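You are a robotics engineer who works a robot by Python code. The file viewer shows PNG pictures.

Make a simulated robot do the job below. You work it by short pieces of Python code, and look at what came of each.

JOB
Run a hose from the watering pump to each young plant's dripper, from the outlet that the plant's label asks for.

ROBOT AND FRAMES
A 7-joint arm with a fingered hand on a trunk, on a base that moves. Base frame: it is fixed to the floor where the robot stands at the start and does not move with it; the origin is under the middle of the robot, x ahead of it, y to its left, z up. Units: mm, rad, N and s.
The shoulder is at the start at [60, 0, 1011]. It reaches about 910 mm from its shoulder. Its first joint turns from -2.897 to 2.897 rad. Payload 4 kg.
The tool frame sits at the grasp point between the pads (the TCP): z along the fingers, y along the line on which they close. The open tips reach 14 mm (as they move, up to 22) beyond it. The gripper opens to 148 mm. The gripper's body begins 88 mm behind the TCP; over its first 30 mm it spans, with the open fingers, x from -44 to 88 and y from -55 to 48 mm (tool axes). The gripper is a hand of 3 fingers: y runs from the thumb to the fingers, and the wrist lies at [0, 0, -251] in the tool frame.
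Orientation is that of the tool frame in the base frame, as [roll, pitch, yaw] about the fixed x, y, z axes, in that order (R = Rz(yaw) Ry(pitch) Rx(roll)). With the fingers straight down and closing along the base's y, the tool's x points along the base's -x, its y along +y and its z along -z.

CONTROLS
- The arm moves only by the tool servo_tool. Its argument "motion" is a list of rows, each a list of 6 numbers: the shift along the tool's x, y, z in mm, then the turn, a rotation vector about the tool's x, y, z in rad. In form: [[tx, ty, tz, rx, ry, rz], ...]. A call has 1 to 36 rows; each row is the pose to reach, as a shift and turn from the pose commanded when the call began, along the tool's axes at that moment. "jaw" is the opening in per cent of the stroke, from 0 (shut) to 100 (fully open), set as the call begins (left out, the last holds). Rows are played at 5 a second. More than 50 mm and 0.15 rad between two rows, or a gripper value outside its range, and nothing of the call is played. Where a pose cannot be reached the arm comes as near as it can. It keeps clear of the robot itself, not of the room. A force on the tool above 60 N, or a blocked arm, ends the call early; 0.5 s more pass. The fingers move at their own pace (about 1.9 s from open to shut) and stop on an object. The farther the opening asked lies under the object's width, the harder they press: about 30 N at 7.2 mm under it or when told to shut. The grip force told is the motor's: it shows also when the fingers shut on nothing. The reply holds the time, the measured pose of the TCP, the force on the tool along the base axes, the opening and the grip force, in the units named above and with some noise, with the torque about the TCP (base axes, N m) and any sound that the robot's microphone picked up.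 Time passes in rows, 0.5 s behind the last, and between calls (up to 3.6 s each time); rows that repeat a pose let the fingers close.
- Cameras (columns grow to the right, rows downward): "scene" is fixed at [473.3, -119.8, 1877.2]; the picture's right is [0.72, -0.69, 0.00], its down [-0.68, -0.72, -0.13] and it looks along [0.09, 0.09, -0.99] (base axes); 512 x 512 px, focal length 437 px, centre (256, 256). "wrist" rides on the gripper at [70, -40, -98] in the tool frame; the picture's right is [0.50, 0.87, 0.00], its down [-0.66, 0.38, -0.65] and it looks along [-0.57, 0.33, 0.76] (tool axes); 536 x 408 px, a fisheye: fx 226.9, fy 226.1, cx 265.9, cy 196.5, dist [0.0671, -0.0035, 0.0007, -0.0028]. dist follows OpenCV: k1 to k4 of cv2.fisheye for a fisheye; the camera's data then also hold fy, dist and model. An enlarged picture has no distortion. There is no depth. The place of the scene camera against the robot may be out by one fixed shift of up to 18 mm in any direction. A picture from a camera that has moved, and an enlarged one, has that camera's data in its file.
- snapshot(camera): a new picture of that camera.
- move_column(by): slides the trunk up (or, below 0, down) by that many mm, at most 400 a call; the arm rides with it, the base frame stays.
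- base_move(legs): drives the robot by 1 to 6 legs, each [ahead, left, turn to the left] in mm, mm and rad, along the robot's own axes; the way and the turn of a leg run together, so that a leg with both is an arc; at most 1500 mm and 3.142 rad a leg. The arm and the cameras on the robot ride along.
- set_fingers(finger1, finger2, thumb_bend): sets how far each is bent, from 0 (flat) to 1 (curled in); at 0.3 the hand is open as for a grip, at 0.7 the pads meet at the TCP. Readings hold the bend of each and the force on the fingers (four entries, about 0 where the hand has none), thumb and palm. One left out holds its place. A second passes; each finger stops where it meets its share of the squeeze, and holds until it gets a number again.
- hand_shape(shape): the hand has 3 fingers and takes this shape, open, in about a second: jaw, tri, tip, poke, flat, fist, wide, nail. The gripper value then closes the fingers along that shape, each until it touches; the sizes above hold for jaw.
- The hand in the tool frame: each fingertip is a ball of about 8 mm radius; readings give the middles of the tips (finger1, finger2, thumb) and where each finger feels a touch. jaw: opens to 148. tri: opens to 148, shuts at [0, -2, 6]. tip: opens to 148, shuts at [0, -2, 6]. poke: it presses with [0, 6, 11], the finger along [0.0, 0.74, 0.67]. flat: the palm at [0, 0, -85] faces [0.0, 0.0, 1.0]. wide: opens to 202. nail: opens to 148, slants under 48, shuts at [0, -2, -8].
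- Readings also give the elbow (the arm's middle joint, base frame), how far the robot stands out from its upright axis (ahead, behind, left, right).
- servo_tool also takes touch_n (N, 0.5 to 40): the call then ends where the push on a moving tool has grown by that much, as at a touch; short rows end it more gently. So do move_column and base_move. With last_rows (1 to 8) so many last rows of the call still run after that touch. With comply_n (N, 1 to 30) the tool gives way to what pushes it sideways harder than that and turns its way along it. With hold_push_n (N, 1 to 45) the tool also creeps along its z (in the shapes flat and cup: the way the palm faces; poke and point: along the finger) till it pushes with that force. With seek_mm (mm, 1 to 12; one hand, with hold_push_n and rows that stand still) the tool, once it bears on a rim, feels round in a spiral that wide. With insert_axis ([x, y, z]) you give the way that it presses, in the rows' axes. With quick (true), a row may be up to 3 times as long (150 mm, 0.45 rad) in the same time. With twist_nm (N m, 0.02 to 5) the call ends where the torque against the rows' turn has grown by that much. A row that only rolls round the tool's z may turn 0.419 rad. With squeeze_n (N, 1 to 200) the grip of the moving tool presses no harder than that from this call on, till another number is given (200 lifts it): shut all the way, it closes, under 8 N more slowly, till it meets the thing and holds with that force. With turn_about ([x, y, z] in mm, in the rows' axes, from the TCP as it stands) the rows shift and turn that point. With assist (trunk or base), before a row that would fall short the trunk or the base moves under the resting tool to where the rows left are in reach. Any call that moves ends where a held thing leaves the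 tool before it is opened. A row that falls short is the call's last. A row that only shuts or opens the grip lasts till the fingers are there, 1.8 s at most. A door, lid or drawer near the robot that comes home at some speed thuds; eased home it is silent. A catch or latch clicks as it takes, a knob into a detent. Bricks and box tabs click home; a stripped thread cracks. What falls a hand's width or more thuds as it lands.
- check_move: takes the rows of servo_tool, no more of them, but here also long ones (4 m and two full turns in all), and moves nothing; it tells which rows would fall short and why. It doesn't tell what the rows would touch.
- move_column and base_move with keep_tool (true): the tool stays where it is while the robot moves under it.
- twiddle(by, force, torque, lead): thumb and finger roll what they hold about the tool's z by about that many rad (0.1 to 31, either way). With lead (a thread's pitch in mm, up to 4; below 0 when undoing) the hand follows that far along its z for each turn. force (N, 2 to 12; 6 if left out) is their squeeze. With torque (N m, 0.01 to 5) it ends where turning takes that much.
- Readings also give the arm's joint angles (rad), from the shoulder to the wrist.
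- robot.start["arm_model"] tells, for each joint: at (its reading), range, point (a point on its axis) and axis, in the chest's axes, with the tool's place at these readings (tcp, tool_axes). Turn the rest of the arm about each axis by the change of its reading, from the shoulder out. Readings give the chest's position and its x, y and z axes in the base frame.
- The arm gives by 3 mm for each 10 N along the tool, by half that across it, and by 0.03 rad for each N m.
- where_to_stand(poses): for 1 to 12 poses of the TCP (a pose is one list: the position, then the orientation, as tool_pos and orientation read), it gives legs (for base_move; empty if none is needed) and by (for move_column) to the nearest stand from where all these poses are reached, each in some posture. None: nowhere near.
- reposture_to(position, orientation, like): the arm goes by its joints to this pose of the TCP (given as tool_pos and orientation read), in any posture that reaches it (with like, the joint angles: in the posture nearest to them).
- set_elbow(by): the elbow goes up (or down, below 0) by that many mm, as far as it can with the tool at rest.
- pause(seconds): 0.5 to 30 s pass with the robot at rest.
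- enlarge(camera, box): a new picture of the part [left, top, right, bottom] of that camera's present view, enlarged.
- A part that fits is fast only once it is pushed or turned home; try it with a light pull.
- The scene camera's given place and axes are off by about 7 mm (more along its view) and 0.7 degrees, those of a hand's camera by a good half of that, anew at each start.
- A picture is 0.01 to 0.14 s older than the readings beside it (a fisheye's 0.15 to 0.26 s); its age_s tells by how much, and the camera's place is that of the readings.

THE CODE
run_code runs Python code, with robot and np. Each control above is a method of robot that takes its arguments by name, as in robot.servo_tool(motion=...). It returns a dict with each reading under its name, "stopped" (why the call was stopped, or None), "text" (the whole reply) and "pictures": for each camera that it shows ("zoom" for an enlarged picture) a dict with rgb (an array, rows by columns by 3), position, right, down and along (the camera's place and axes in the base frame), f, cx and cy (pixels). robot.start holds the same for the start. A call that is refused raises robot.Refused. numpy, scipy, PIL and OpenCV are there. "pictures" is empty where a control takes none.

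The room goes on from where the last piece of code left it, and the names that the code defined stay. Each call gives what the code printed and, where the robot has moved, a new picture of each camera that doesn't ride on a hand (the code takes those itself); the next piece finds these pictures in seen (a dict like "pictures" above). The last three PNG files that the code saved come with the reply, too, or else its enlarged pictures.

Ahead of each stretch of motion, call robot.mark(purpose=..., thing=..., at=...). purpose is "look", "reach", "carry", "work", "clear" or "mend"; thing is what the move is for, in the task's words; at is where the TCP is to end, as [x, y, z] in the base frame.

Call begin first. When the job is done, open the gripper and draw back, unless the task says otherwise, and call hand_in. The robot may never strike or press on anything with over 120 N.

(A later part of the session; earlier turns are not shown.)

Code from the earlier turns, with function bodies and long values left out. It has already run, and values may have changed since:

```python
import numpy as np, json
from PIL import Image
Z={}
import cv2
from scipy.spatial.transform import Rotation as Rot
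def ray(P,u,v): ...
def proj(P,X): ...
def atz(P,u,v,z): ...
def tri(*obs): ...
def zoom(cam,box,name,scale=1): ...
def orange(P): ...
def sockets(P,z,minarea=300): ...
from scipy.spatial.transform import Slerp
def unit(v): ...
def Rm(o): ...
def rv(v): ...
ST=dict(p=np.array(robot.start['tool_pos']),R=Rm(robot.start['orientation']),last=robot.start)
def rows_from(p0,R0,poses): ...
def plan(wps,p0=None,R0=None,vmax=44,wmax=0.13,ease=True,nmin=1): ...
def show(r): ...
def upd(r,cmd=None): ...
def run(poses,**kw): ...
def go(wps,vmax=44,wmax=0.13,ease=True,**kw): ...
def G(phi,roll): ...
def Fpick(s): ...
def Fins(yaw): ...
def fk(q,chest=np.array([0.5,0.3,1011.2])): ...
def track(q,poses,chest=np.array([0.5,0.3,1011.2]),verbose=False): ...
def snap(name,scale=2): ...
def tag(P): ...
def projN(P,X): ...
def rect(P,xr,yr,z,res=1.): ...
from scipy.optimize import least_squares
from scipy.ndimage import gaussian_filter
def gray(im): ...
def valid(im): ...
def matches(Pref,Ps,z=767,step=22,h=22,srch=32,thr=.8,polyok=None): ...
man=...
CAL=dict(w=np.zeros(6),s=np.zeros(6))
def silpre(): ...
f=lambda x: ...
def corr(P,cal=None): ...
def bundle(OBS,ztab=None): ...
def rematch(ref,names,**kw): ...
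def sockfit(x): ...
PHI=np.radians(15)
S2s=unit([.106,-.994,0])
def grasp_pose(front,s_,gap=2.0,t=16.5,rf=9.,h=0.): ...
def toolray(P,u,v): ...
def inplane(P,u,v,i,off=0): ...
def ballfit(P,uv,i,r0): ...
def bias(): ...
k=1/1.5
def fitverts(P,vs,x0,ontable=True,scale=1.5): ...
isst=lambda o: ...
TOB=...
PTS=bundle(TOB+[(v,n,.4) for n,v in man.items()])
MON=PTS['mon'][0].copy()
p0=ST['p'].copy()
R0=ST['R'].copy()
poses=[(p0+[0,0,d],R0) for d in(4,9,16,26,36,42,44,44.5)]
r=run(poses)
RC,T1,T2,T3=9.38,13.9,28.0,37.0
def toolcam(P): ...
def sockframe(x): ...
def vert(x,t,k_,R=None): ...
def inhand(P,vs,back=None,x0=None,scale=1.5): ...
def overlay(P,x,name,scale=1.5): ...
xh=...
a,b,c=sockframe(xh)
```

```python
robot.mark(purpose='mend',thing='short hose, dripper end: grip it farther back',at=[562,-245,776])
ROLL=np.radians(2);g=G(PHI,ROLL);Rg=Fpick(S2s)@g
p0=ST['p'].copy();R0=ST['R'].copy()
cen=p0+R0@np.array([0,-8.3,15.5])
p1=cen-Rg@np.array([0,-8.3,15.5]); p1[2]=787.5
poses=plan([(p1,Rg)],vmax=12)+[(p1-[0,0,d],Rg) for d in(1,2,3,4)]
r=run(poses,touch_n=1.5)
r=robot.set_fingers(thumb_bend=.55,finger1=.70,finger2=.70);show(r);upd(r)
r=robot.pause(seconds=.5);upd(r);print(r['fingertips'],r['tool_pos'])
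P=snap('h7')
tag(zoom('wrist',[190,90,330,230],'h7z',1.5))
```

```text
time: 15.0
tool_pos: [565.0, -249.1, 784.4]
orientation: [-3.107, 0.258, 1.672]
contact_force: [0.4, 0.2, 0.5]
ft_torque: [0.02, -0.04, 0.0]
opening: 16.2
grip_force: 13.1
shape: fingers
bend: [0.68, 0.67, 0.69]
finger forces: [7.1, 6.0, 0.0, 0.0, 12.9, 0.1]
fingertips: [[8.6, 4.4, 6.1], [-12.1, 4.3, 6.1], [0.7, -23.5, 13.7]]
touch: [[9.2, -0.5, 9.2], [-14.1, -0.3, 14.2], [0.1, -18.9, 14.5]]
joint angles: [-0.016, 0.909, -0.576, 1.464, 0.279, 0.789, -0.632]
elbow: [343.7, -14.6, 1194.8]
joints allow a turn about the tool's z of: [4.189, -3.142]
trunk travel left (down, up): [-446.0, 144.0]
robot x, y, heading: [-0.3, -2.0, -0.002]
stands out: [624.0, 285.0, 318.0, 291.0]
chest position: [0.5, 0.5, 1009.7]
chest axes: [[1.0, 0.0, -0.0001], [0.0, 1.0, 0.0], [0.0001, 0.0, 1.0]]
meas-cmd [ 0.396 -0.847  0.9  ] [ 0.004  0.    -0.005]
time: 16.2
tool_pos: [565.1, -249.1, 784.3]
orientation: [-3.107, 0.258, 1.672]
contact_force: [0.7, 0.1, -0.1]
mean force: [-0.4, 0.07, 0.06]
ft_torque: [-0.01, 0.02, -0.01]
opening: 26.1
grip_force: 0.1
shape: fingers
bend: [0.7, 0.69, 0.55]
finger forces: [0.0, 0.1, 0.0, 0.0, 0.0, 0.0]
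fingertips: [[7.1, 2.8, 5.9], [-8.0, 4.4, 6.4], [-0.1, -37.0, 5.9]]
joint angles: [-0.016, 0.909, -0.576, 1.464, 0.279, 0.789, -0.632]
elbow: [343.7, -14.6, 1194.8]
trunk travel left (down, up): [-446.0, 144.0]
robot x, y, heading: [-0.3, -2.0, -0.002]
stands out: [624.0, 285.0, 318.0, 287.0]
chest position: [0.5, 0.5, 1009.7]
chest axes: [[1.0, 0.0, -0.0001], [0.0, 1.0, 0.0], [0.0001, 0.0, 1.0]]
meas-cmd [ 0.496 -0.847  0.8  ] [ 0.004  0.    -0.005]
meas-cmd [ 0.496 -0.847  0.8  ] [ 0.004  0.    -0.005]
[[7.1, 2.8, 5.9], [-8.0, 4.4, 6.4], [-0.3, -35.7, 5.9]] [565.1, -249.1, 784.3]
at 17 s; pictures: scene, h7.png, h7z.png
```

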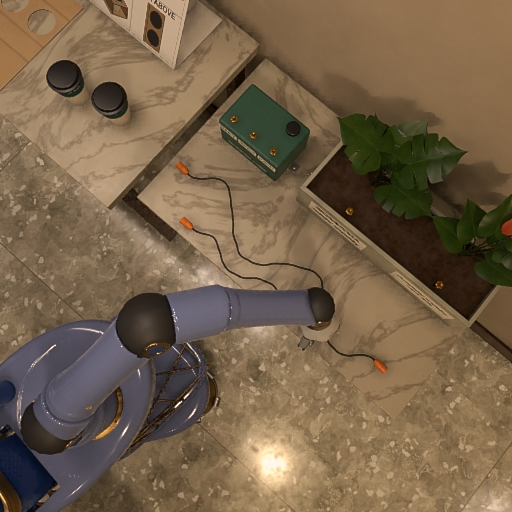

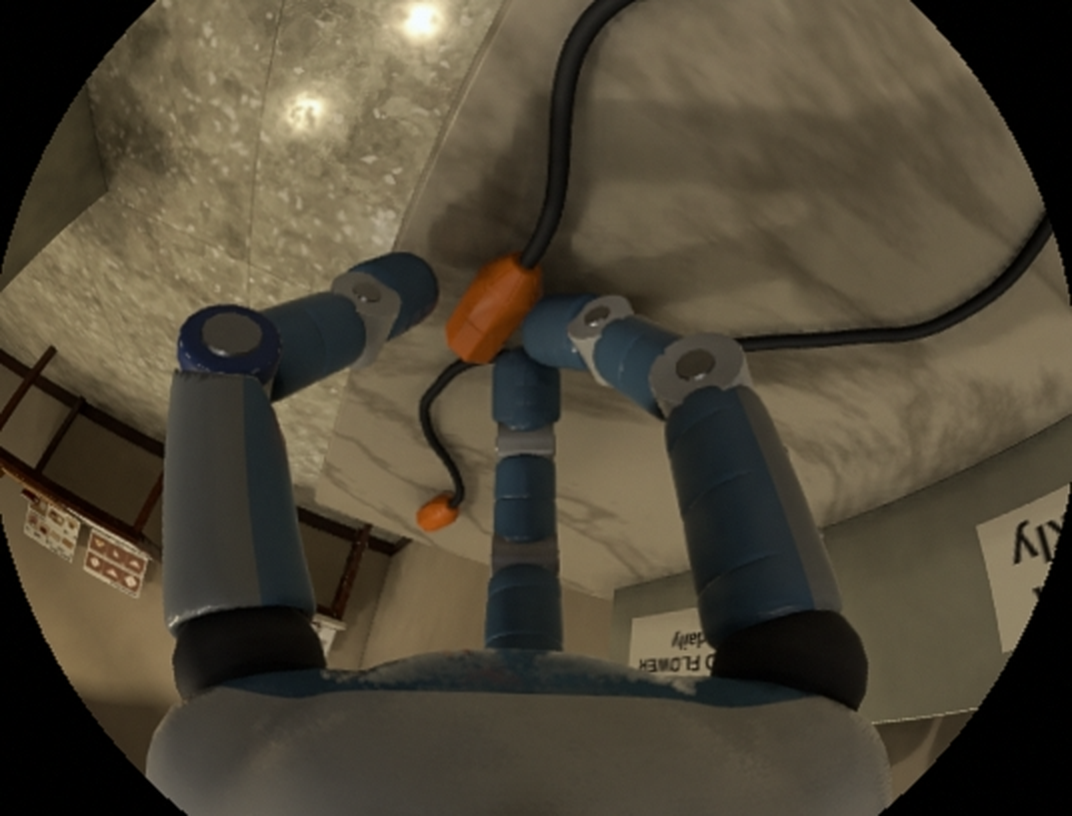

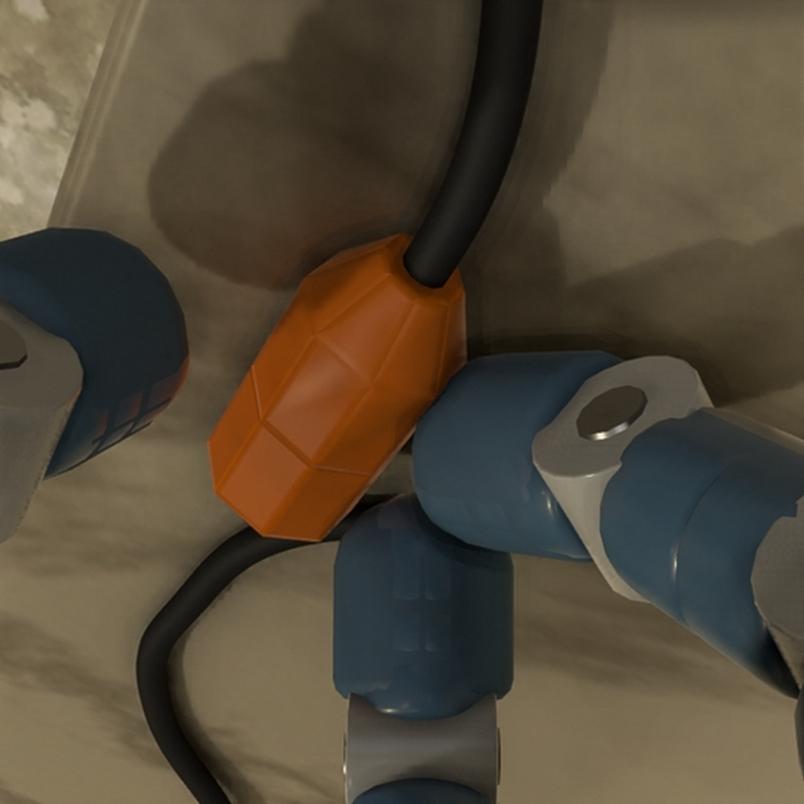

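```python
x=fitverts(Z['h7z'],[{2:(209,443),1:(217,492),0:(262,535),-1:(322,541)},{2:(251,370),1:(263,421),0:(311,465),-1:(374,473)},{2:(303,279),1:(314,335),0:(369,387)}],[551,-268,767.5,-1.47,0,0,9.5,14,28])
def grasp_pose(front,s_,lat=16.5,t=20.,rf=8.5,h=0.):
    F=Fpick(s_);R=F@g
    mid=R@np.array([0,rf/2,6])
    tgt=front+F[:,0]*t+F[:,1]*lat; tgt[2]=CAL['z']+9.8+rf*.866*np.sin(PHI)+h
    return tgt-mid,R
pg,Rg=grasp_pose(x[:3],[np.cos(x[3]),np.sin(x[3]),0]);print(pg,ST['last']['tool_pos'],Rot.from_matrix(Rg@ST['R'].T).as_rotvec())
pc=pg-bias()
poses=[(np.r_[pc[:2],pc[2]+d],Rg) for d in(5,2.5,1,0,-1,-2,-3,-4)]
r=run(poses,touch_n=2.5)
```

```text
[ 554.    -267.887  767.916   -1.471    0.002   -0.027    9.371   13.884
   27.744] 0.7867620693419431
[ 564.258 -245.167  776.158] [565.1, -249.1, 784.3] [-0.    -0.    -0.007]
time: 18.4
tool_pos: [563.6, -243.5, 776.7]
orientation: [-3.107, 0.258, 1.672]
contact_force: [-0.7, -0.6, 1.6]
ft_torque: [-0.02, -0.02, 0.0]
opening: 25.7
grip_force: 1.0
shape: fingers
bend: [0.7, 0.69, 0.55]
finger forces: [1.9, 0.1, 0.0, 0.0, 0.0, 0.0]
fingertips: [[6.9, 4.2, 6.1], [-8.0, 4.4, 6.4], [-0.3, -35.7, 5.9]]
touch: [[6.7, 0.0, 13.2], -, -]
joint angles: [-0.024, 0.916, -0.571, 1.478, 0.281, 0.771, -0.623]
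elbow: [345.3, -12.6, 1192.1]
joints allow a turn about the tool's z of: [4.189, -3.142]
trunk travel left (down, up): [-446.0, 144.0]
robot x, y, heading: [-0.3, -2.0, -0.002]
stands out: [623.0, 285.0, 318.0, 282.0]
chest position: [0.4, 0.5, 1009.7]
chest axes: [[1.0, -0.0001, 0.0], [0.0001, 1.0, -0.0001], [0.0, 0.0001, 1.0]]
stopped in row 6: the force on the tool changed by as much as was asked; the commanded pose now lies on the row's line, as far along as the tool got
meas-cmd [0. 0. 0.] [0. 0. 0.]
at 18 s; pictures: scene
```

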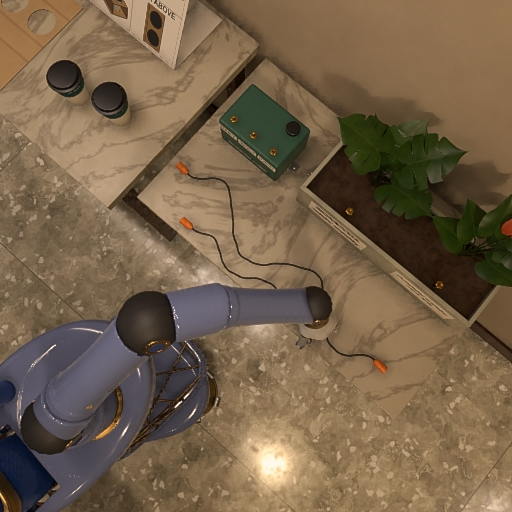

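```python
r=robot.set_fingers(thumb_bend=.72);show(r);upd(r)
robot.mark(purpose='carry',thing='short hose, dripper end, to the monstera dripper',at=(MON+[0,0,5]).tolist())
p0=ST['p'].copy();R0=ST['R'].copy()
poses=[(p0+[0,0,d],R0) for d in(4,9,16,26,36,42,44,44.5)]
r=run(poses)
P=snap('h8')
tag(zoom('wrist',[190,100,330,240],'h8z',1.5))
```

```text
time: 19.6
tool_pos: [563.9, -243.9, 778.8]
orientation: [-3.099, 0.26, 1.674]
contact_force: [-0.2, -0.7, 9.2]
mean force: [-2.22, 0.09, 6.22]
ft_torque: [-0.07, 0.27, 0.02]
opening: 15.0
grip_force: 20.7
shape: fingers
bend: [0.69, 0.69, 0.68]
finger forces: [7.6, 9.1, 0.1, 0.0, 25.0, 0.0]
fingertips: [[8.2, 6.8, 6.0], [-7.0, 6.5, 5.7], [-0.1, -21.7, 12.6]]
touch: [[7.0, 1.4, 7.7], [-6.8, 2.9, 11.6], [1.5, -20.6, 13.5]]
joint angles: [-0.024, 0.916, -0.574, 1.468, 0.276, 0.787, -0.621]
elbow: [345.3, -12.6, 1192.1]
trunk travel left (down, up): [-446.0, 144.0]
robot x, y, heading: [-0.3, -2.0, -0.002]
stands out: [624.0, 285.0, 318.0, 283.0]
chest position: [-0.0, 0.7, 1009.8]
chest axes: [[1.0, 0.0, 0.0005], [0.0, 1.0, -0.0003], [-0.0005, 0.0003, 1.0]]
meas-cmd [ 0.3 -0.4  2.1] [-0.003  0.007 -0.   ]
time: 21.5
tool_pos: [562.9, -245.0, 821.6]
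orientation: [-3.107, 0.259, 1.673]
contact_force: [-0.2, 0.9, -0.3]
ft_torque: [0.0, -0.02, 0.0]
opening: 15.1
grip_force: 16.4
shape: fingers
bend: [0.69, 0.69, 0.68]
finger forces: [7.4, 9.2, 0.1, 0.0, 15.9, 0.0]
fingertips: [[7.9, 5.8, 5.9], [-7.0, 6.5, 5.7], [-0.1, -21.7, 12.6]]
touch: [[6.5, 1.8, 7.0], [-7.0, 1.7, 11.8], [0.4, -17.3, 10.9]]
joint angles: [-0.037, 0.84, -0.595, 1.466, 0.246, 0.855, -0.62]
elbow: [330.7, -12.8, 1215.3]
joints allow a turn about the tool's z of: [4.189, -3.142]
trunk travel left (down, up): [-446.0, 144.0]
robot x, y, heading: [-0.3, -2.0, -0.002]
stands out: [622.0, 285.0, 318.0, 282.0]
chest position: [0.5, 0.6, 1009.7]
chest axes: [[1.0, 0.0, -0.0001], [0.0, 1.0, -0.0001], [0.0001, 0.0001, 1.0]]
meas-cmd [-0.7 -1.5  0.4] [-0.001 -0.     0.001]
at 22 s; pictures: scene, h8.png, h8z.png
```

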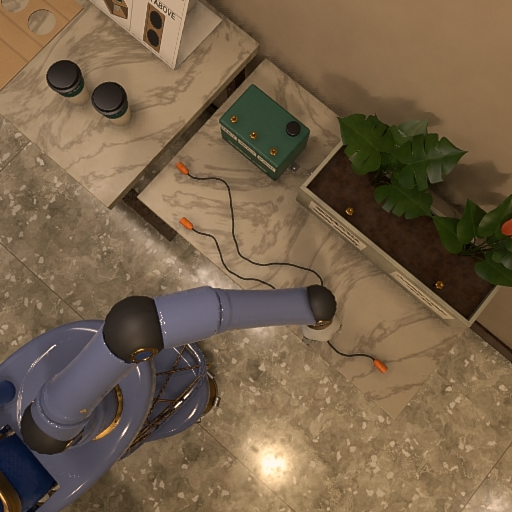

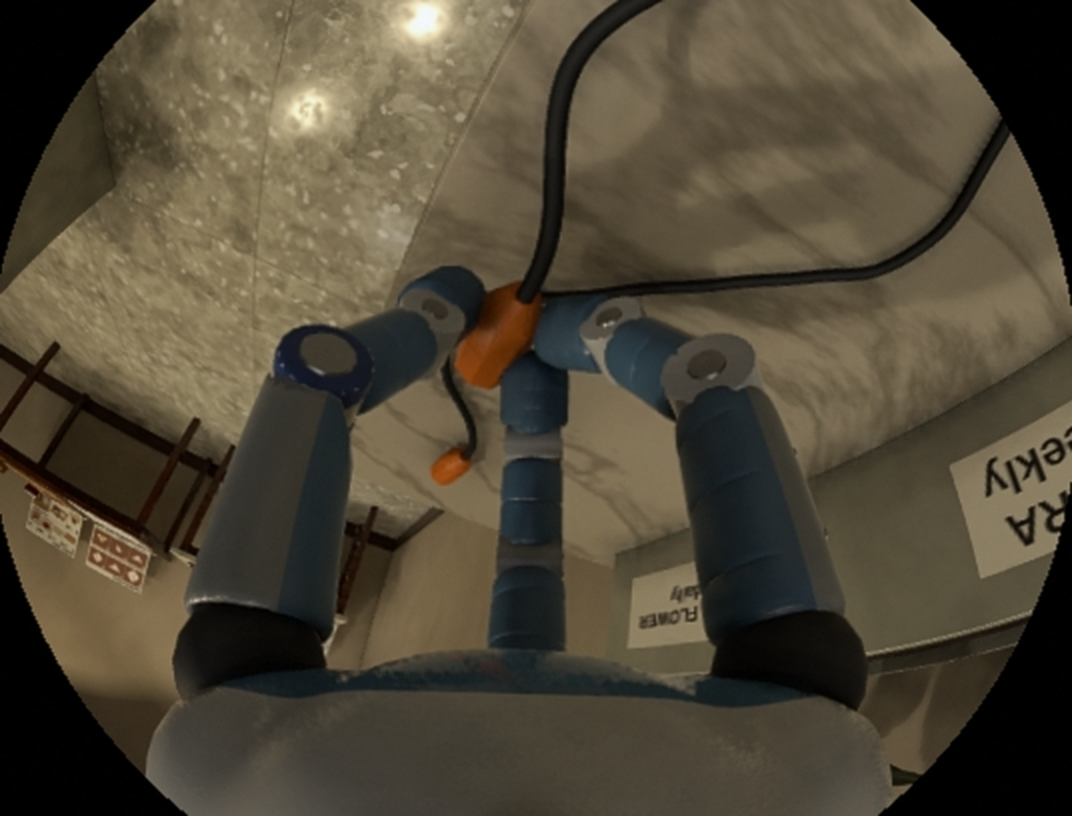

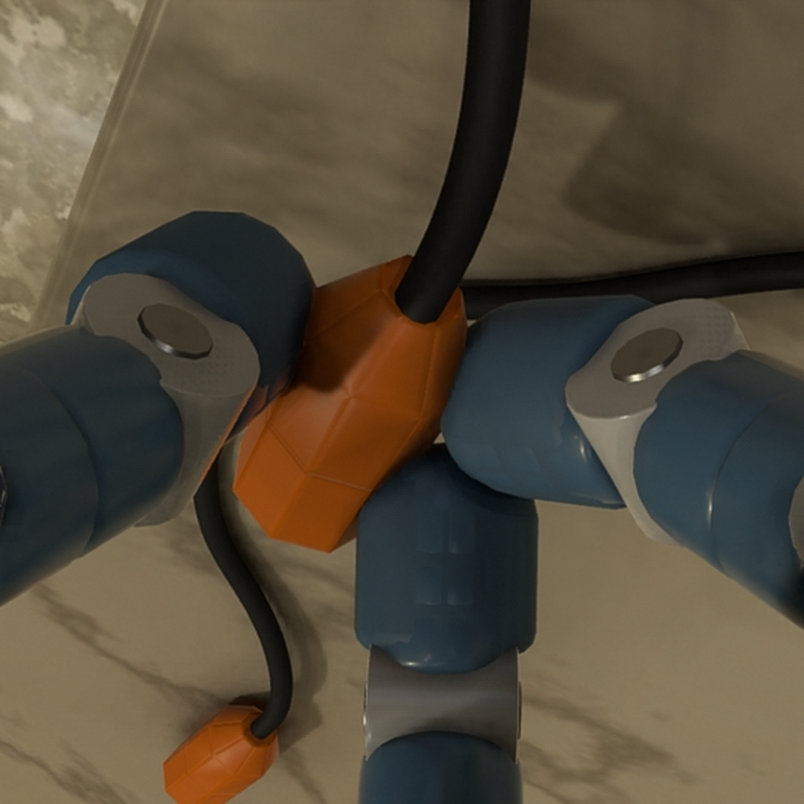

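```python
def enh(P,name,scale=1.5):
    im=P['rgb'].astype(np.float32); r_=im[...,0]*.6+im[...,1]*.8+im[...,2]*.5; m=orange(P).astype(np.float32)
    bl=gaussian_filter(r_*m,12)/(gaussian_filter(m,12)+1e-3); e=np.clip(128+(gaussian_filter(r_,.7)-bl)*7,0,255)
    out=np.where(m[...,None]>0,e[...,None]*np.array([1,.9,.8]),im*.8).astype(np.uint8)
    out=cv2.resize(out,None,fx=scale,fy=scale,interpolation=cv2.INTER_CUBIC);Image.fromarray(out).save(name+'.png');return out
xh=inhand(Z['h8z'],[{1:(233,490),0:(270,538),-1:(330,552)},{1:(266,425),0:(307,474),-1:(370,489)},{0:(352,396),-1:(421,414)}],back=(424,300))
def report(xh):
    a,b,c=sockframe(xh)
    for t in ST['last']['fingertips']:
        d=np.array(t)-xh[:3];print('tip in socket frame',np.array([d@a,d@b,d@c]),np.hypot(d@b,d@c))
report(xh)
overlay(Z['h8z'],xh,'ov');_=enh(Z['h8z'],'en')
```

```text
front [-19.045  -5.789  18.021] back dir [ 0.954 -0.094 -0.283] angles deg [ -5.642 -16.439  15.74 ] rms 1.4838639579542203 sd [1.059 0.334 1.25  0.007 0.012 0.016]
tip in socket frame [28.055 14.182 -4.36 ] 14.837128594309878
tip in socket frame [13.824 13.414 -8.768] 16.02503112157017
tip in socket frame [ 21.116 -13.971   0.578] 13.983146761007664
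at 22 s; pictures: ov.png, en.png
```

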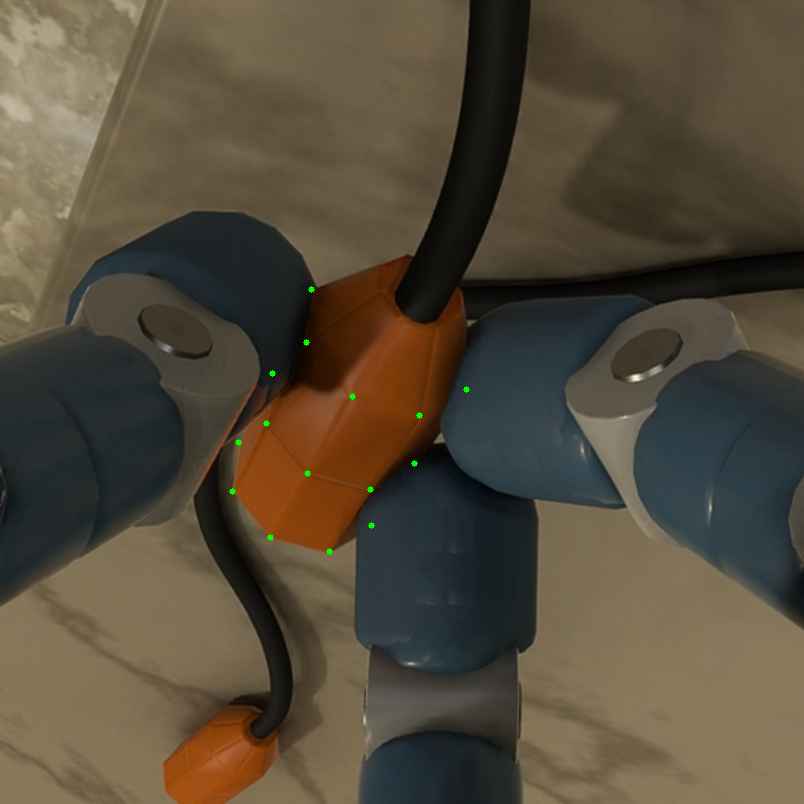

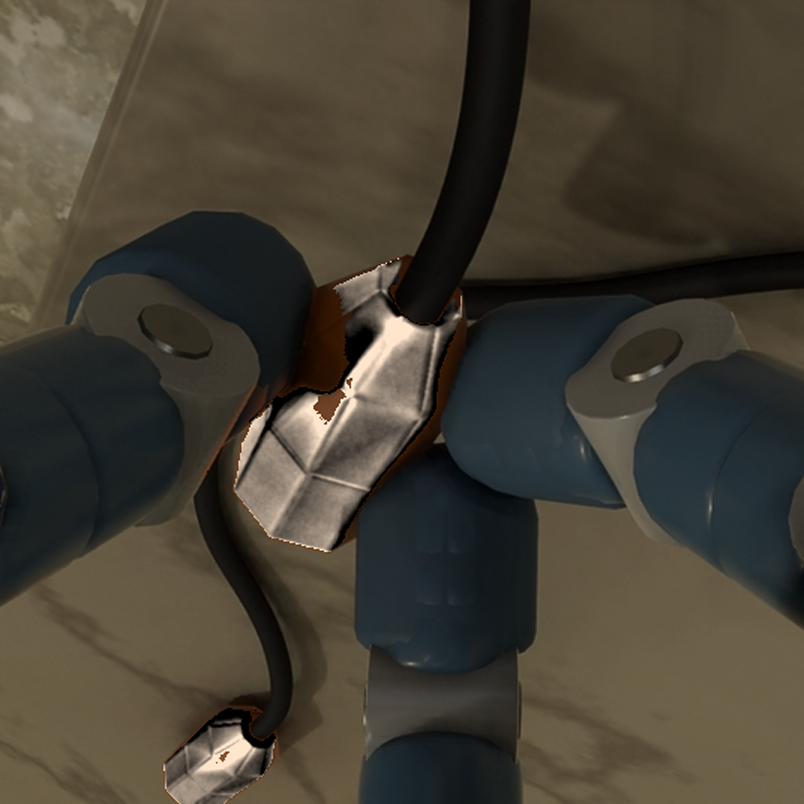

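```python
def ins_pose(xh,front_w,yaw):
    a,b,c=sockframe(xh);R=Fins(yaw)@np.c_[a,b,c].T
    return np.array(front_w,float)-R@xh[:3],R
def sl(Ra,Rb,t): return Slerp([0,1],Rot.from_matrix([Ra,Rb]))(t).as_matrix()
def settle(ps,n=1):
    # finish with shrinking steps so that the picture shows the hand at rest
    (pa,Ra),(pb,Rb)=ps[-2],ps[-1]
    return ps[:-1]+[(pa+(pb-pa)*t,sl(Ra,Rb,t)) for t in(.75,.95,1.)]
YAW=0.2
pe,Re=ins_pose(xh,MON+[0,0,22],YAW);print(pe)
R0=ST['R']
ps=plan([(np.array([615,-205,890.]),sl(R0,Re,.42)),(np.array([725,-125,942.]),sl(R0,Re,.88)),(pe,Re)])
ps=settle(ps)
print(len(ps),track(ST['last']['joint angles'],ps))
c=robot.check_move(motion=rows_from(ST['p'],ST['R'],ps));print(c['text'])
robot.mark(purpose='carry',thing='short hose, dripper end, to the monstera dripper',at=pe.tolist())
if 'every row' in c['text']:
    r=run(ps)
    P=snap('m1')
    tag(zoom('wrist',[190,110,330,250],'m1z',1.5))
```

```text
[ 783.983 -103.067  945.09 ]
21 (array([ 0.374,  0.779,  0.104,  1.607,  2.304,  0.63 , -0.971]), np.float64(0.21), np.float64(0.0001), array([ 306.,  -92., 1225.]))
every row is in reach
fingertips at the last pose, as now bent (base frame): [[794.0, -110.0, 949.0], [790.0, -110.0, 935.0], [793.0, -81.0, 943.0]]
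time: 26.0
tool_pos: [785.8, -105.2, 944.5]
orientation: [-2.842, -1.269, -0.116]
contact_force: [0.0, 0.6, 0.1]
ft_torque: [-0.05, 0.0, -0.01]
opening: 14.9
grip_force: 16.0
shape: fingers
bend: [0.69, 0.69, 0.68]
finger forces: [8.1, 9.0, 0.0, 0.0, 16.2, 0.1]
fingertips: [[8.4, 6.5, 4.5], [-7.0, 6.5, 5.7], [-0.1, -21.7, 12.6]]
touch: [[6.7, 0.9, 6.3], [-7.2, 2.4, 13.0], [0.4, -17.0, 10.9]]
joint angles: [0.314, 0.78, 0.017, 1.602, 2.306, 0.661, -0.927]
elbow: [308.8, -80.5, 1227.2]
joints allow a turn about the tool's z of: [5.061, -3.142]
trunk travel left (down, up): [-446.0, 144.0]
robot x, y, heading: [-0.3, -2.0, -0.002]
stands out: [803.0, 285.0, 318.0, 261.0]
chest position: [0.5, 0.5, 1009.8]
chest axes: [[1.0, 0.0, -0.0001], [0.0, 1.0, -0.0001], [0.0001, 0.0001, 1.0]]
meas-cmd [ 1.817 -2.133 -0.59 ] [-0.007 -0.    -0.001]
at 26 s; pictures: scene, m1.png, m1z.png
```

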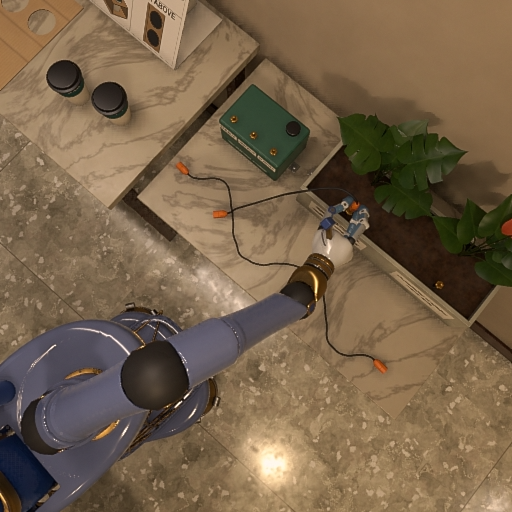

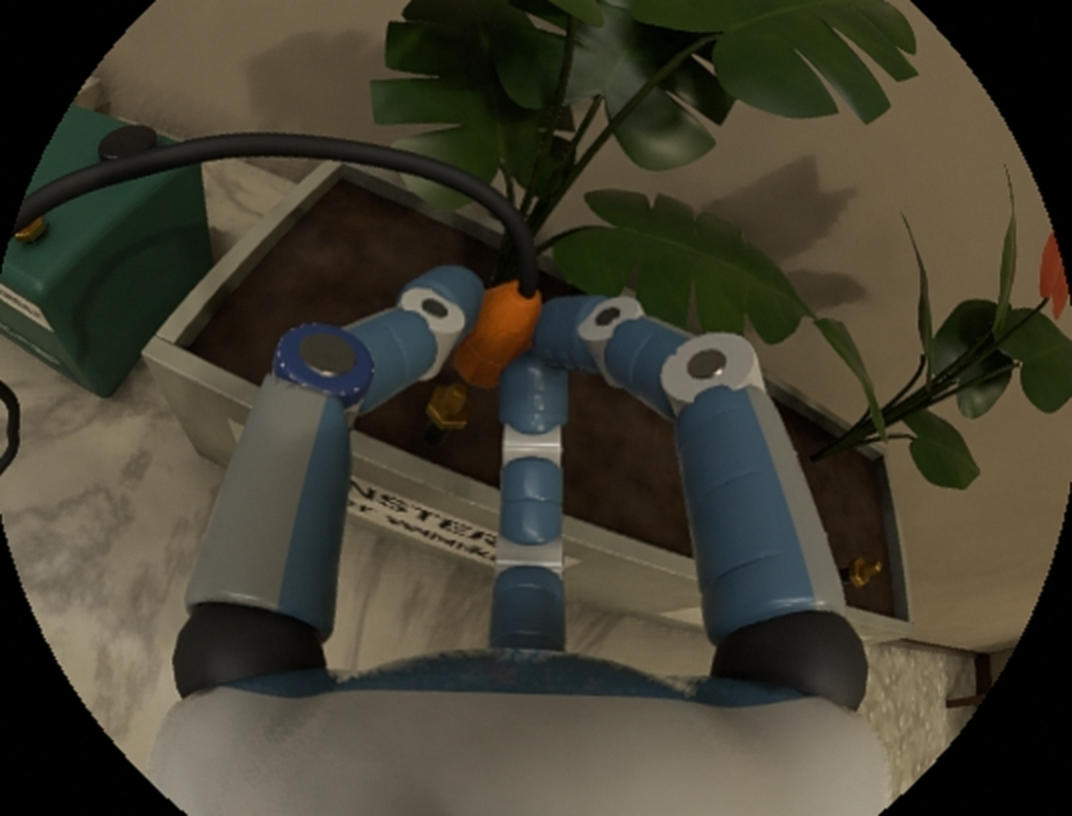

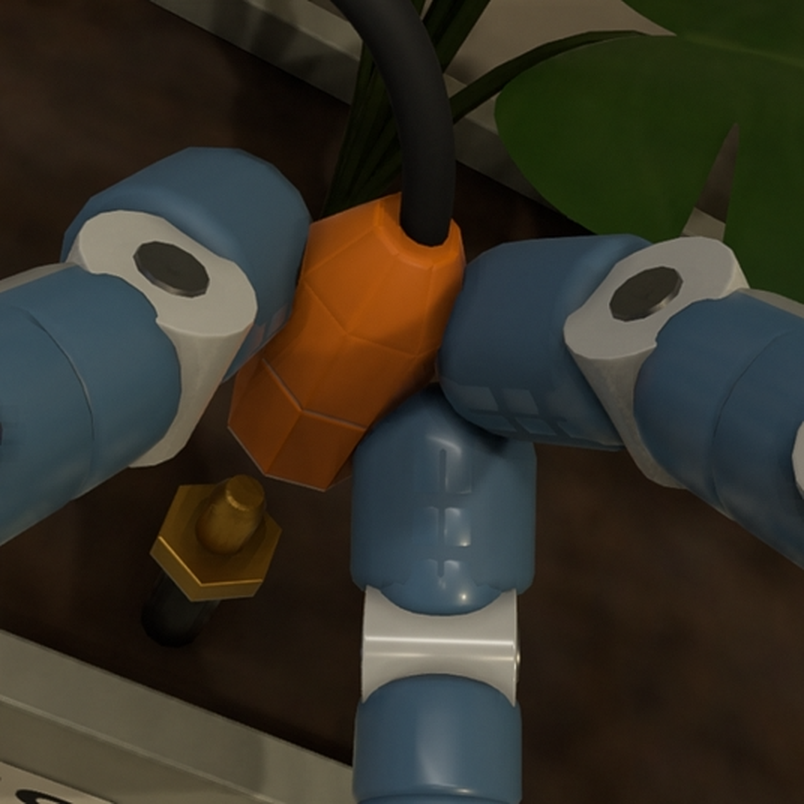

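```python
tag(zoom('wrist',[200,175,260,235],'m1b',1.5))
tag(zoom('wrist',[410,260,460,310],'m1f',1.5))
tag(zoom('wrist',[40,130,130,220],'m1c',1.5))
xh=inhand(Z['m1z'],[{1:(228,426),0:(265,475),-1:(324,490)},{1:(261,362),0:(302,411),-1:(365,428)},{1:(303,282),0:(347,333),-1:(417,354)}],back=(427,228))
Q=corr(Z['m1z']);print('pred tip',proj(Q,MON)*1.5,'at z',atz(Q,243*k,491*k,MON[2]))
print('socket front world',Q['pt']+Q['Rt']@xh[:3],Q['Rt']@sockframe(xh)[0])
```

```text
front [-19.595  -6.027  19.067] back dir [ 0.953 -0.086 -0.291] angles deg [ -5.149 -16.893  16.346] rms 0.8934621201275864 sd [0.985 0.323 1.169 0.006 0.012 0.016]
pred tip [233.132 508.973] at z [797.562 -93.202 900.358]
socket front world [796.775 -95.107 920.676] [-0.007 -0.002  1.   ]
at 26 s; pictures: m1b.png, m1f.png, m1c.png
```

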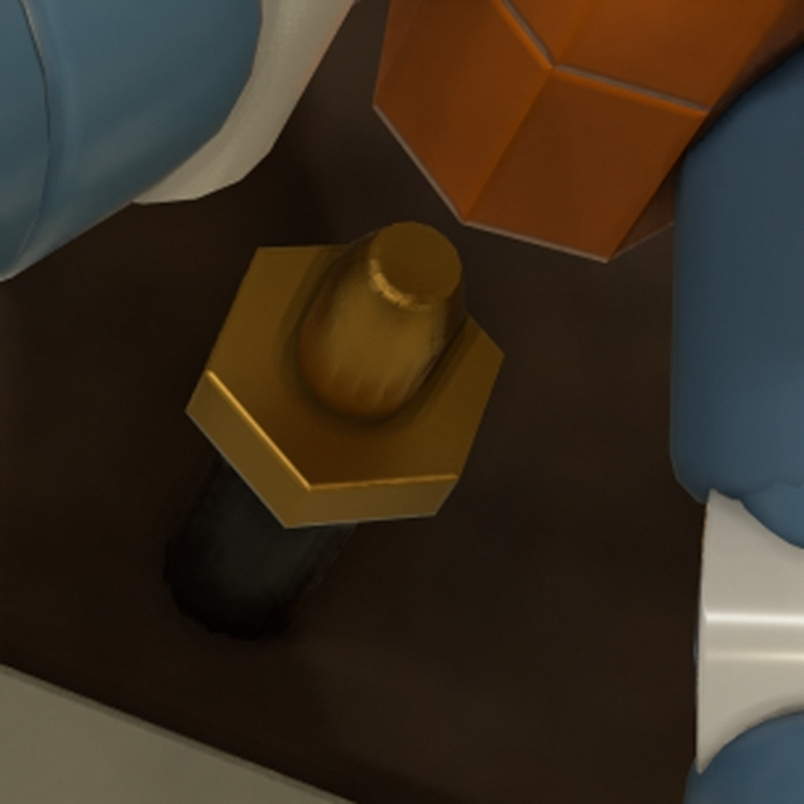

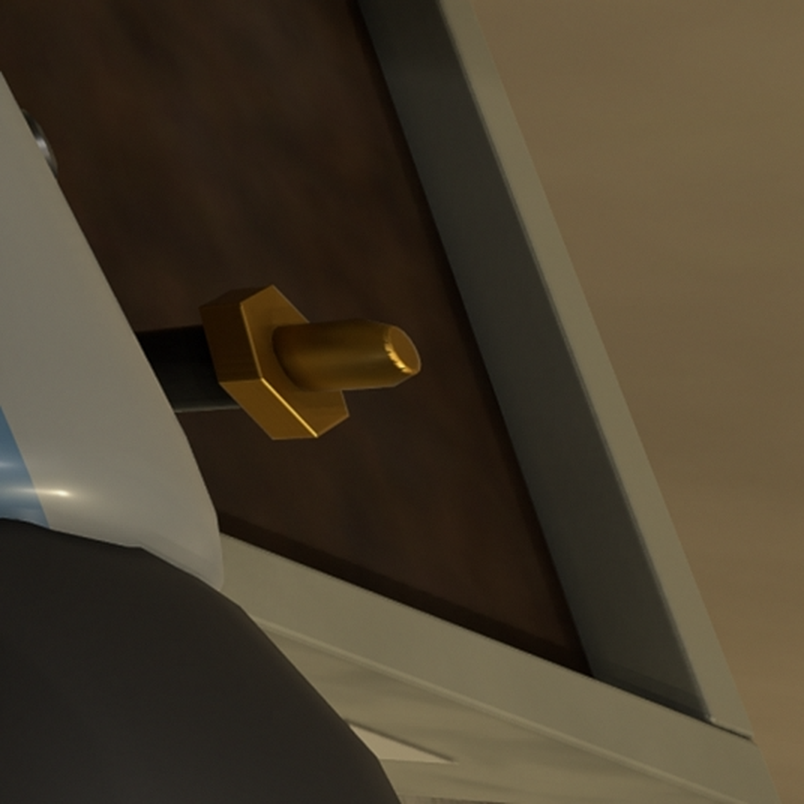

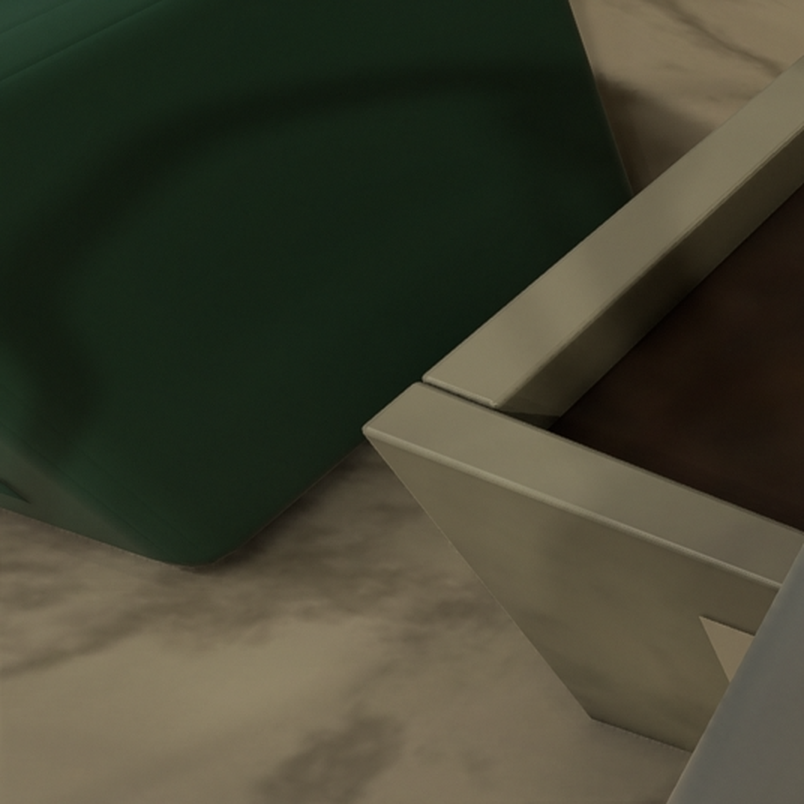

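```python
man['mon'].append((Z['m1b'],415*k,262*k))
man['monhex']=[(Z['lab1'],329,188),(Z['m1b'],356*k,363*k)]
man['fl']=[(Z['lab2'],373,177),(Z['m1f'],403*k,351*k)]
man['flhex']=[(Z['lab2'],359,178),(Z['m1f'],295*k,360*k)]
man['ptc']=[(Z['lab1'],31,46),(Z['m1c'],364*k,429*k)]
man['pbc']=[(Z['lab1'],5,119),(Z['m1c'],590*k,717*k)]
man['mTL'].append((Z['m1c'],700*k,617*k))
PTS=bundle(TOB+[(v,n,.4) for n,v in man.items()],ztab=758.8)
for n in('mon','monhex','fl','flhex','ptc','pbc','mTL','wk','dl'):print(n,*PTS[n])
zoom('scene',[320,175,390,245],'sm1',1.5)
Image.fromarray(Z['lab1']['rgb'][140:240,280:380]).resize((800,800),Image.BICUBIC).save('hexs.png')
zoom('scene',[170,160,270,260],'sS1',1.5)
```

```text
wrist [-5.208  5.367 -1.283] [ 8.961  3.629 -1.291] sd [0.5   0.358 0.6  ] [1.476 1.237 1.502]
scene [-2.029  3.402 -5.927] [ 5.368 -9.432  1.569] table 758.8767195339256 0.3769464771893649 tip [ 2.498 -0.215 10.676  1.974 -1.159] rms 0.22897199721754183
[[-0.016  0.009  0.325  1.668 -0.001 -0.051]
 [-0.036  0.288 -0.264  0.453  0.979 -1.48 ]
 [ 0.333 -0.308  0.125 -0.352  0.125  0.215]
 [-0.258 -0.004 -0.319 -0.277 -0.165  0.831]]
mon [795.691 -93.493 900.956] [0.304 0.338 0.447]
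monhex [793.762 -93.524 892.734] [0.068 0.068]
fl [ 821.461 -352.779  901.646] [0.052 0.052]
flhex [ 821.436 -352.257  890.122] [0.164 0.164]
ptc [756.447  27.604 871.794] [0.142 0.142]
pbc [756.785  27.942 760.89 ] [0.102 0.102]
mTL [760.115 -11.493 848.752] [0.133 0.233 0.117]
wk [765.644 196.393 888.23 ] [0.017 0.017]
dl [758.882 257.976 888.551] [0.168 0.168]
at 26 s; pictures: sm1.png, hexs.png, sS1.png
```

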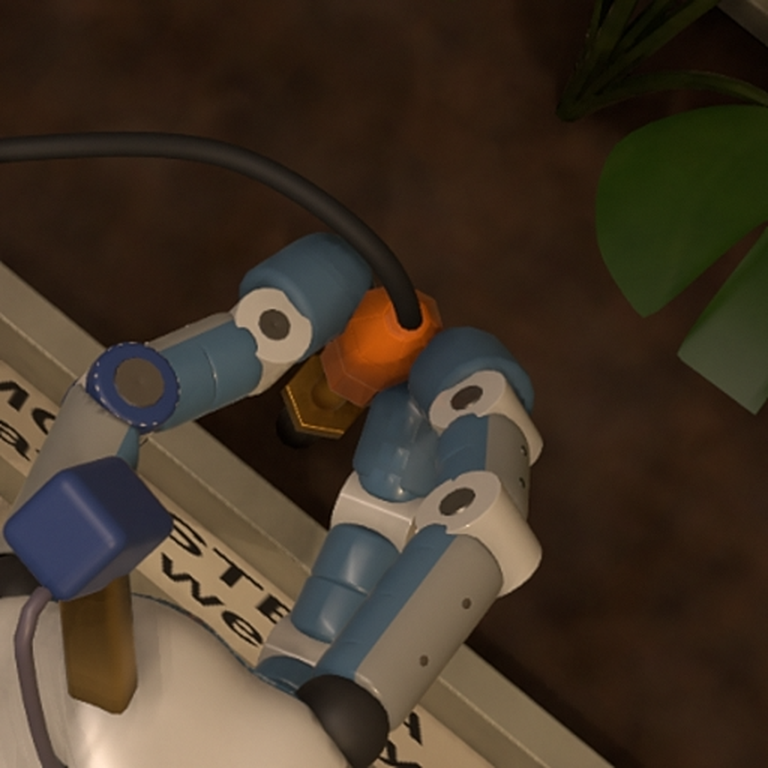

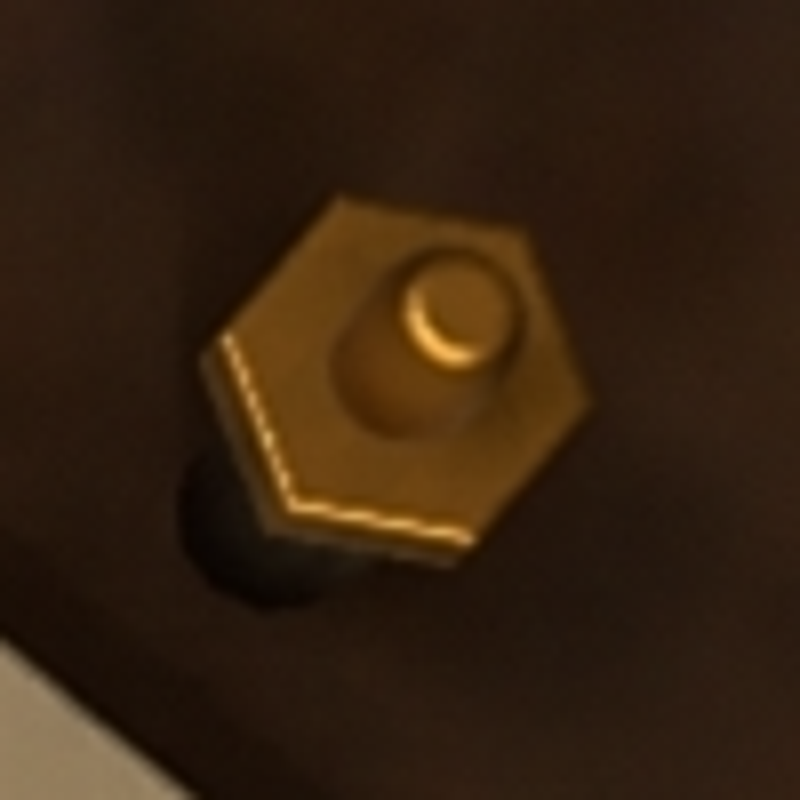

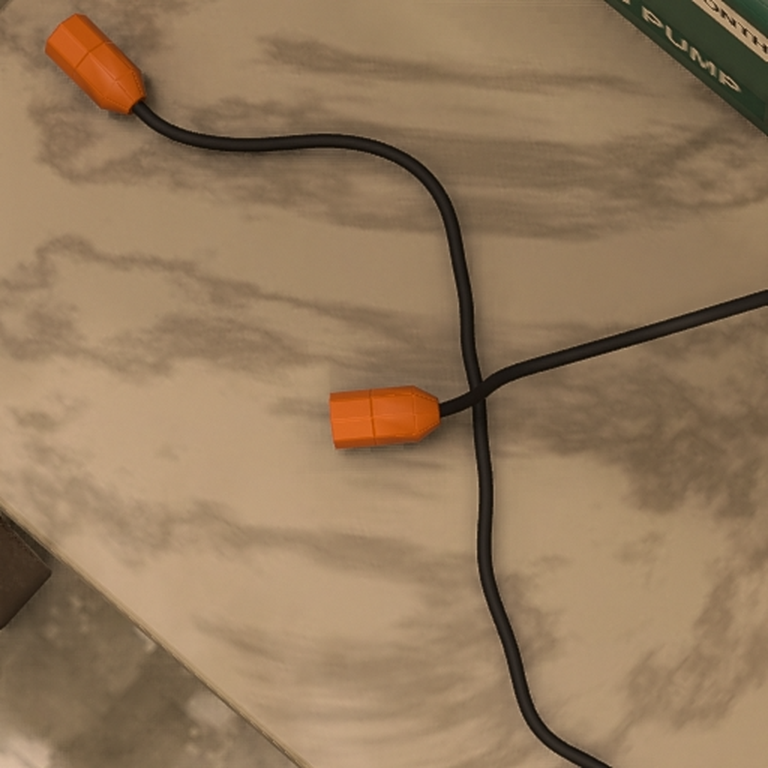

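```python
man['mon'][0]=(Z['lab1'],337.75,179.0);man['monhex'][0]=(Z['lab1'],331.1,186.1)
PTS=bundle(TOB+[(v,n,.4) for n,v in man.items()],ztab=758.8)
for n in('mon','monhex','fl','flhex'):print(n,*PTS[n])
xh=inhand(Z['m1z'],[{1:(228,426),0:(265,475),-1:(324,490)},{1:(261,362),0:(302,411),-1:(365,428)},{1:(303,282),0:(347,333),-1:(417,354)}],back=(427,228))
Q=corr(Z['m1z']);print('tip at z',atz(corr(Z['m1b']),415*k,262*k,PTS['mon'][0][2]),'hex',atz(corr(Z['m1b']),356*k,363*k,PTS['monhex'][0][2]))
print('socket front world',Q['pt']+Q['Rt']@xh[:3],Q['Rt']@sockframe(xh)[0])
def sceneov(Zs,Q,xh,name,extra=[]):
    C=corr(Zs);c=proj(C,Q['pt']+Q['Rt']@vert(xh,14,0,0));u0,v0=int(c[0]-80),int(c[1]-80)
    im=cv2.resize(Zs['rgb'][v0:v0+160,u0:u0+160],None,fx=5,fy=5,interpolation=cv2.INTER_CUBIC);im=np.clip(im*1.4,0,255).astype(np.uint8);im0=im.copy()
    for t in(0,T1,T2):
        for k_ in range(8):
            u=(proj(C,Q['pt']+Q['Rt']@vert(xh,t,k_))-[u0,v0])*5;cv2.circle(im,(int(u[0]),int(u[1])),3,(0,255,0) if t==0 else (0,255,255),-1)
    for X in [Q['pt']+Q['Rt']@vert(xh,T3,0,0)]+extra:
        u=(proj(C,X)-[u0,v0])*5;cv2.circle(im,(int(u[0]),int(u[1])),3,(255,255,255),-1)
    Image.fromarray(np.hstack([im0,im])).save(name+'.png');return u0,v0
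print(sceneov(Z['sm1'],Q,xh,'ov',[PTS['monhex'][0]]))
```

```text
wrist [-5.192  5.352 -1.265] [ 8.911  3.594 -1.305] sd [0.499 0.357 0.599] [1.468 1.237 1.502]
scene [-2.205  3.362 -6.016] [ 5.39  -9.583  1.59 ] table 758.867628816034 0.3747423573918052 tip [ 2.506 -0.186 10.681  1.986 -1.133] rms 0.22815314736522618
[[-0.002  0.007  0.306  1.616  0.018 -0.05 ]
 [-0.036  0.271 -0.268  0.471  0.993 -1.495]
 [ 0.331 -0.324  0.124 -0.341  0.134  0.206]
 [-0.273  0.024 -0.274 -0.308 -0.116  0.795]]
mon [796.072 -93.425 900.722] [0.217 0.345 0.303]
monhex [796.022 -93.506 889.117] [0.043 0.043]
fl [ 821.424 -352.762  901.702] [0.03 0.03]
flhex [ 821.4   -352.241  890.177] [0.144 0.144]
front [-19.734  -5.959  18.484] back dir [ 0.953 -0.085 -0.291] angles deg [ -5.083 -16.9    16.303] rms 0.8934621189158312 sd [0.985 0.322 1.169 0.006 0.012 0.016]
tip at z [796.877 -93.557 900.722] hex [796.475 -93.482 889.117]
socket front world [796.198 -95.278 920.702] [-0.007 -0.003  1.   ]
(176, 150)
at 26 s; pictures: ov.png
```

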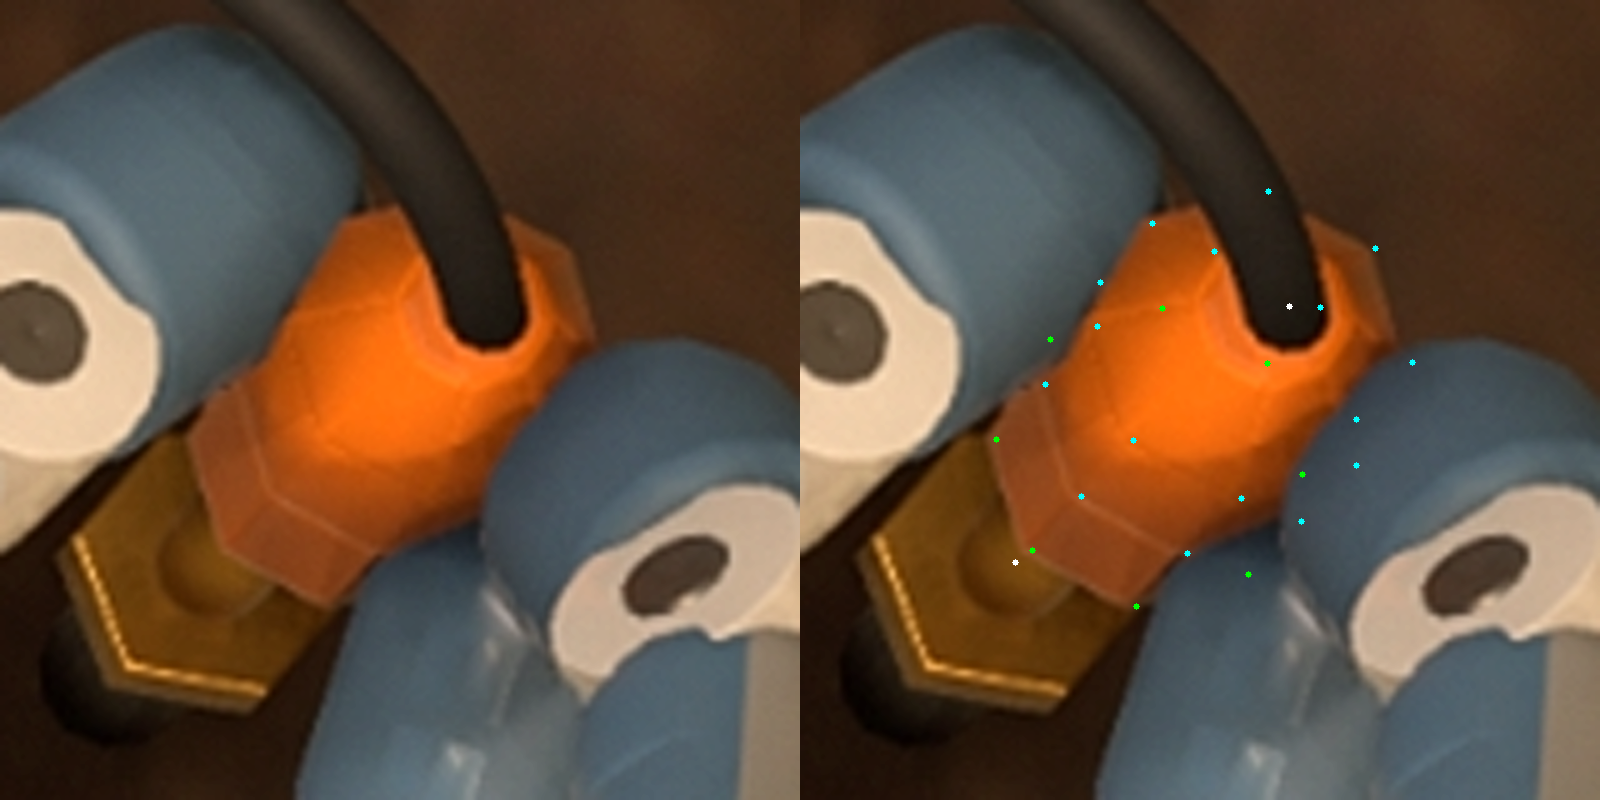

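```python
def front_now(r=None):
    r=r or ST['last'];return np.array(r['tool_pos'])+Rm(r['orientation'])@xh[:3]
print(front_now())
robot.mark(purpose='work',thing='push the socket onto the monstera dripper',at=(np.array(ST['last']['tool_pos'])+[.3,1.5,-32]).tolist())
p0=ST['p'].copy();R0=ST['R'].copy();sh=np.array([.3,1.5,0])
poses=[(p0+sh*min(1,d/10)-[0,0,d],R0) for d in(4,9,13.5,17,19.5,21.5,23.5,25.5,27.5,29.5,31,32.5,34)]
r=run(poses,touch_n=7)
print(front_now())
P=snap('m2')
tag(zoom('wrist',[190,110,330,250],'m2z',1.5))
```

```text
[796.345 -95.205 920.931]
time: 29.1
tool_pos: [784.7, -105.6, 918.2]
orientation: [-2.825, -1.269, -0.142]
contact_force: [-1.0, -2.3, 1.5]
ft_torque: [-0.02, -0.01, -0.01]
opening: 14.3
grip_force: 19.4
shape: fingers
bend: [0.69, 0.68, 0.69]
finger forces: [10.0, 10.4, 0.0, 0.1, 18.2, 0.0]
fingertips: [[6.2, 6.1, 8.0], [-7.4, 6.4, 7.9], [-0.1, -21.7, 12.6]]
touch: [[6.3, 1.2, 8.8], [-7.8, 1.4, 11.4], [0.7, -17.3, 12.2]]
joint angles: [0.3, 0.833, 0.003, 1.604, 2.367, 0.7, -0.983]
elbow: [320.1, -79.8, 1208.8]
joints allow a turn about the tool's z of: [5.236, -3.142]
trunk travel left (down, up): [-446.0, 144.0]
robot x, y, heading: [-0.3, -2.0, -0.002]
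stands out: [806.0, 285.0, 318.0, 261.0]
chest position: [0.3, 0.4, 1009.7]
chest axes: [[1.0, -0.0004, 0.0001], [0.0004, 1.0, 0.0001], [-0.0001, -0.0001, 1.0]]
stopped in row 13: the force on the tool changed by as much as was asked; the commanded pose now lies on the row's line, as far along as the tool got
meas-cmd [0. 0. 0.] [0. 0. 0.]
[795.358 -95.59  894.688]
at 29 s; pictures: scene, m2.png, m2z.png
```

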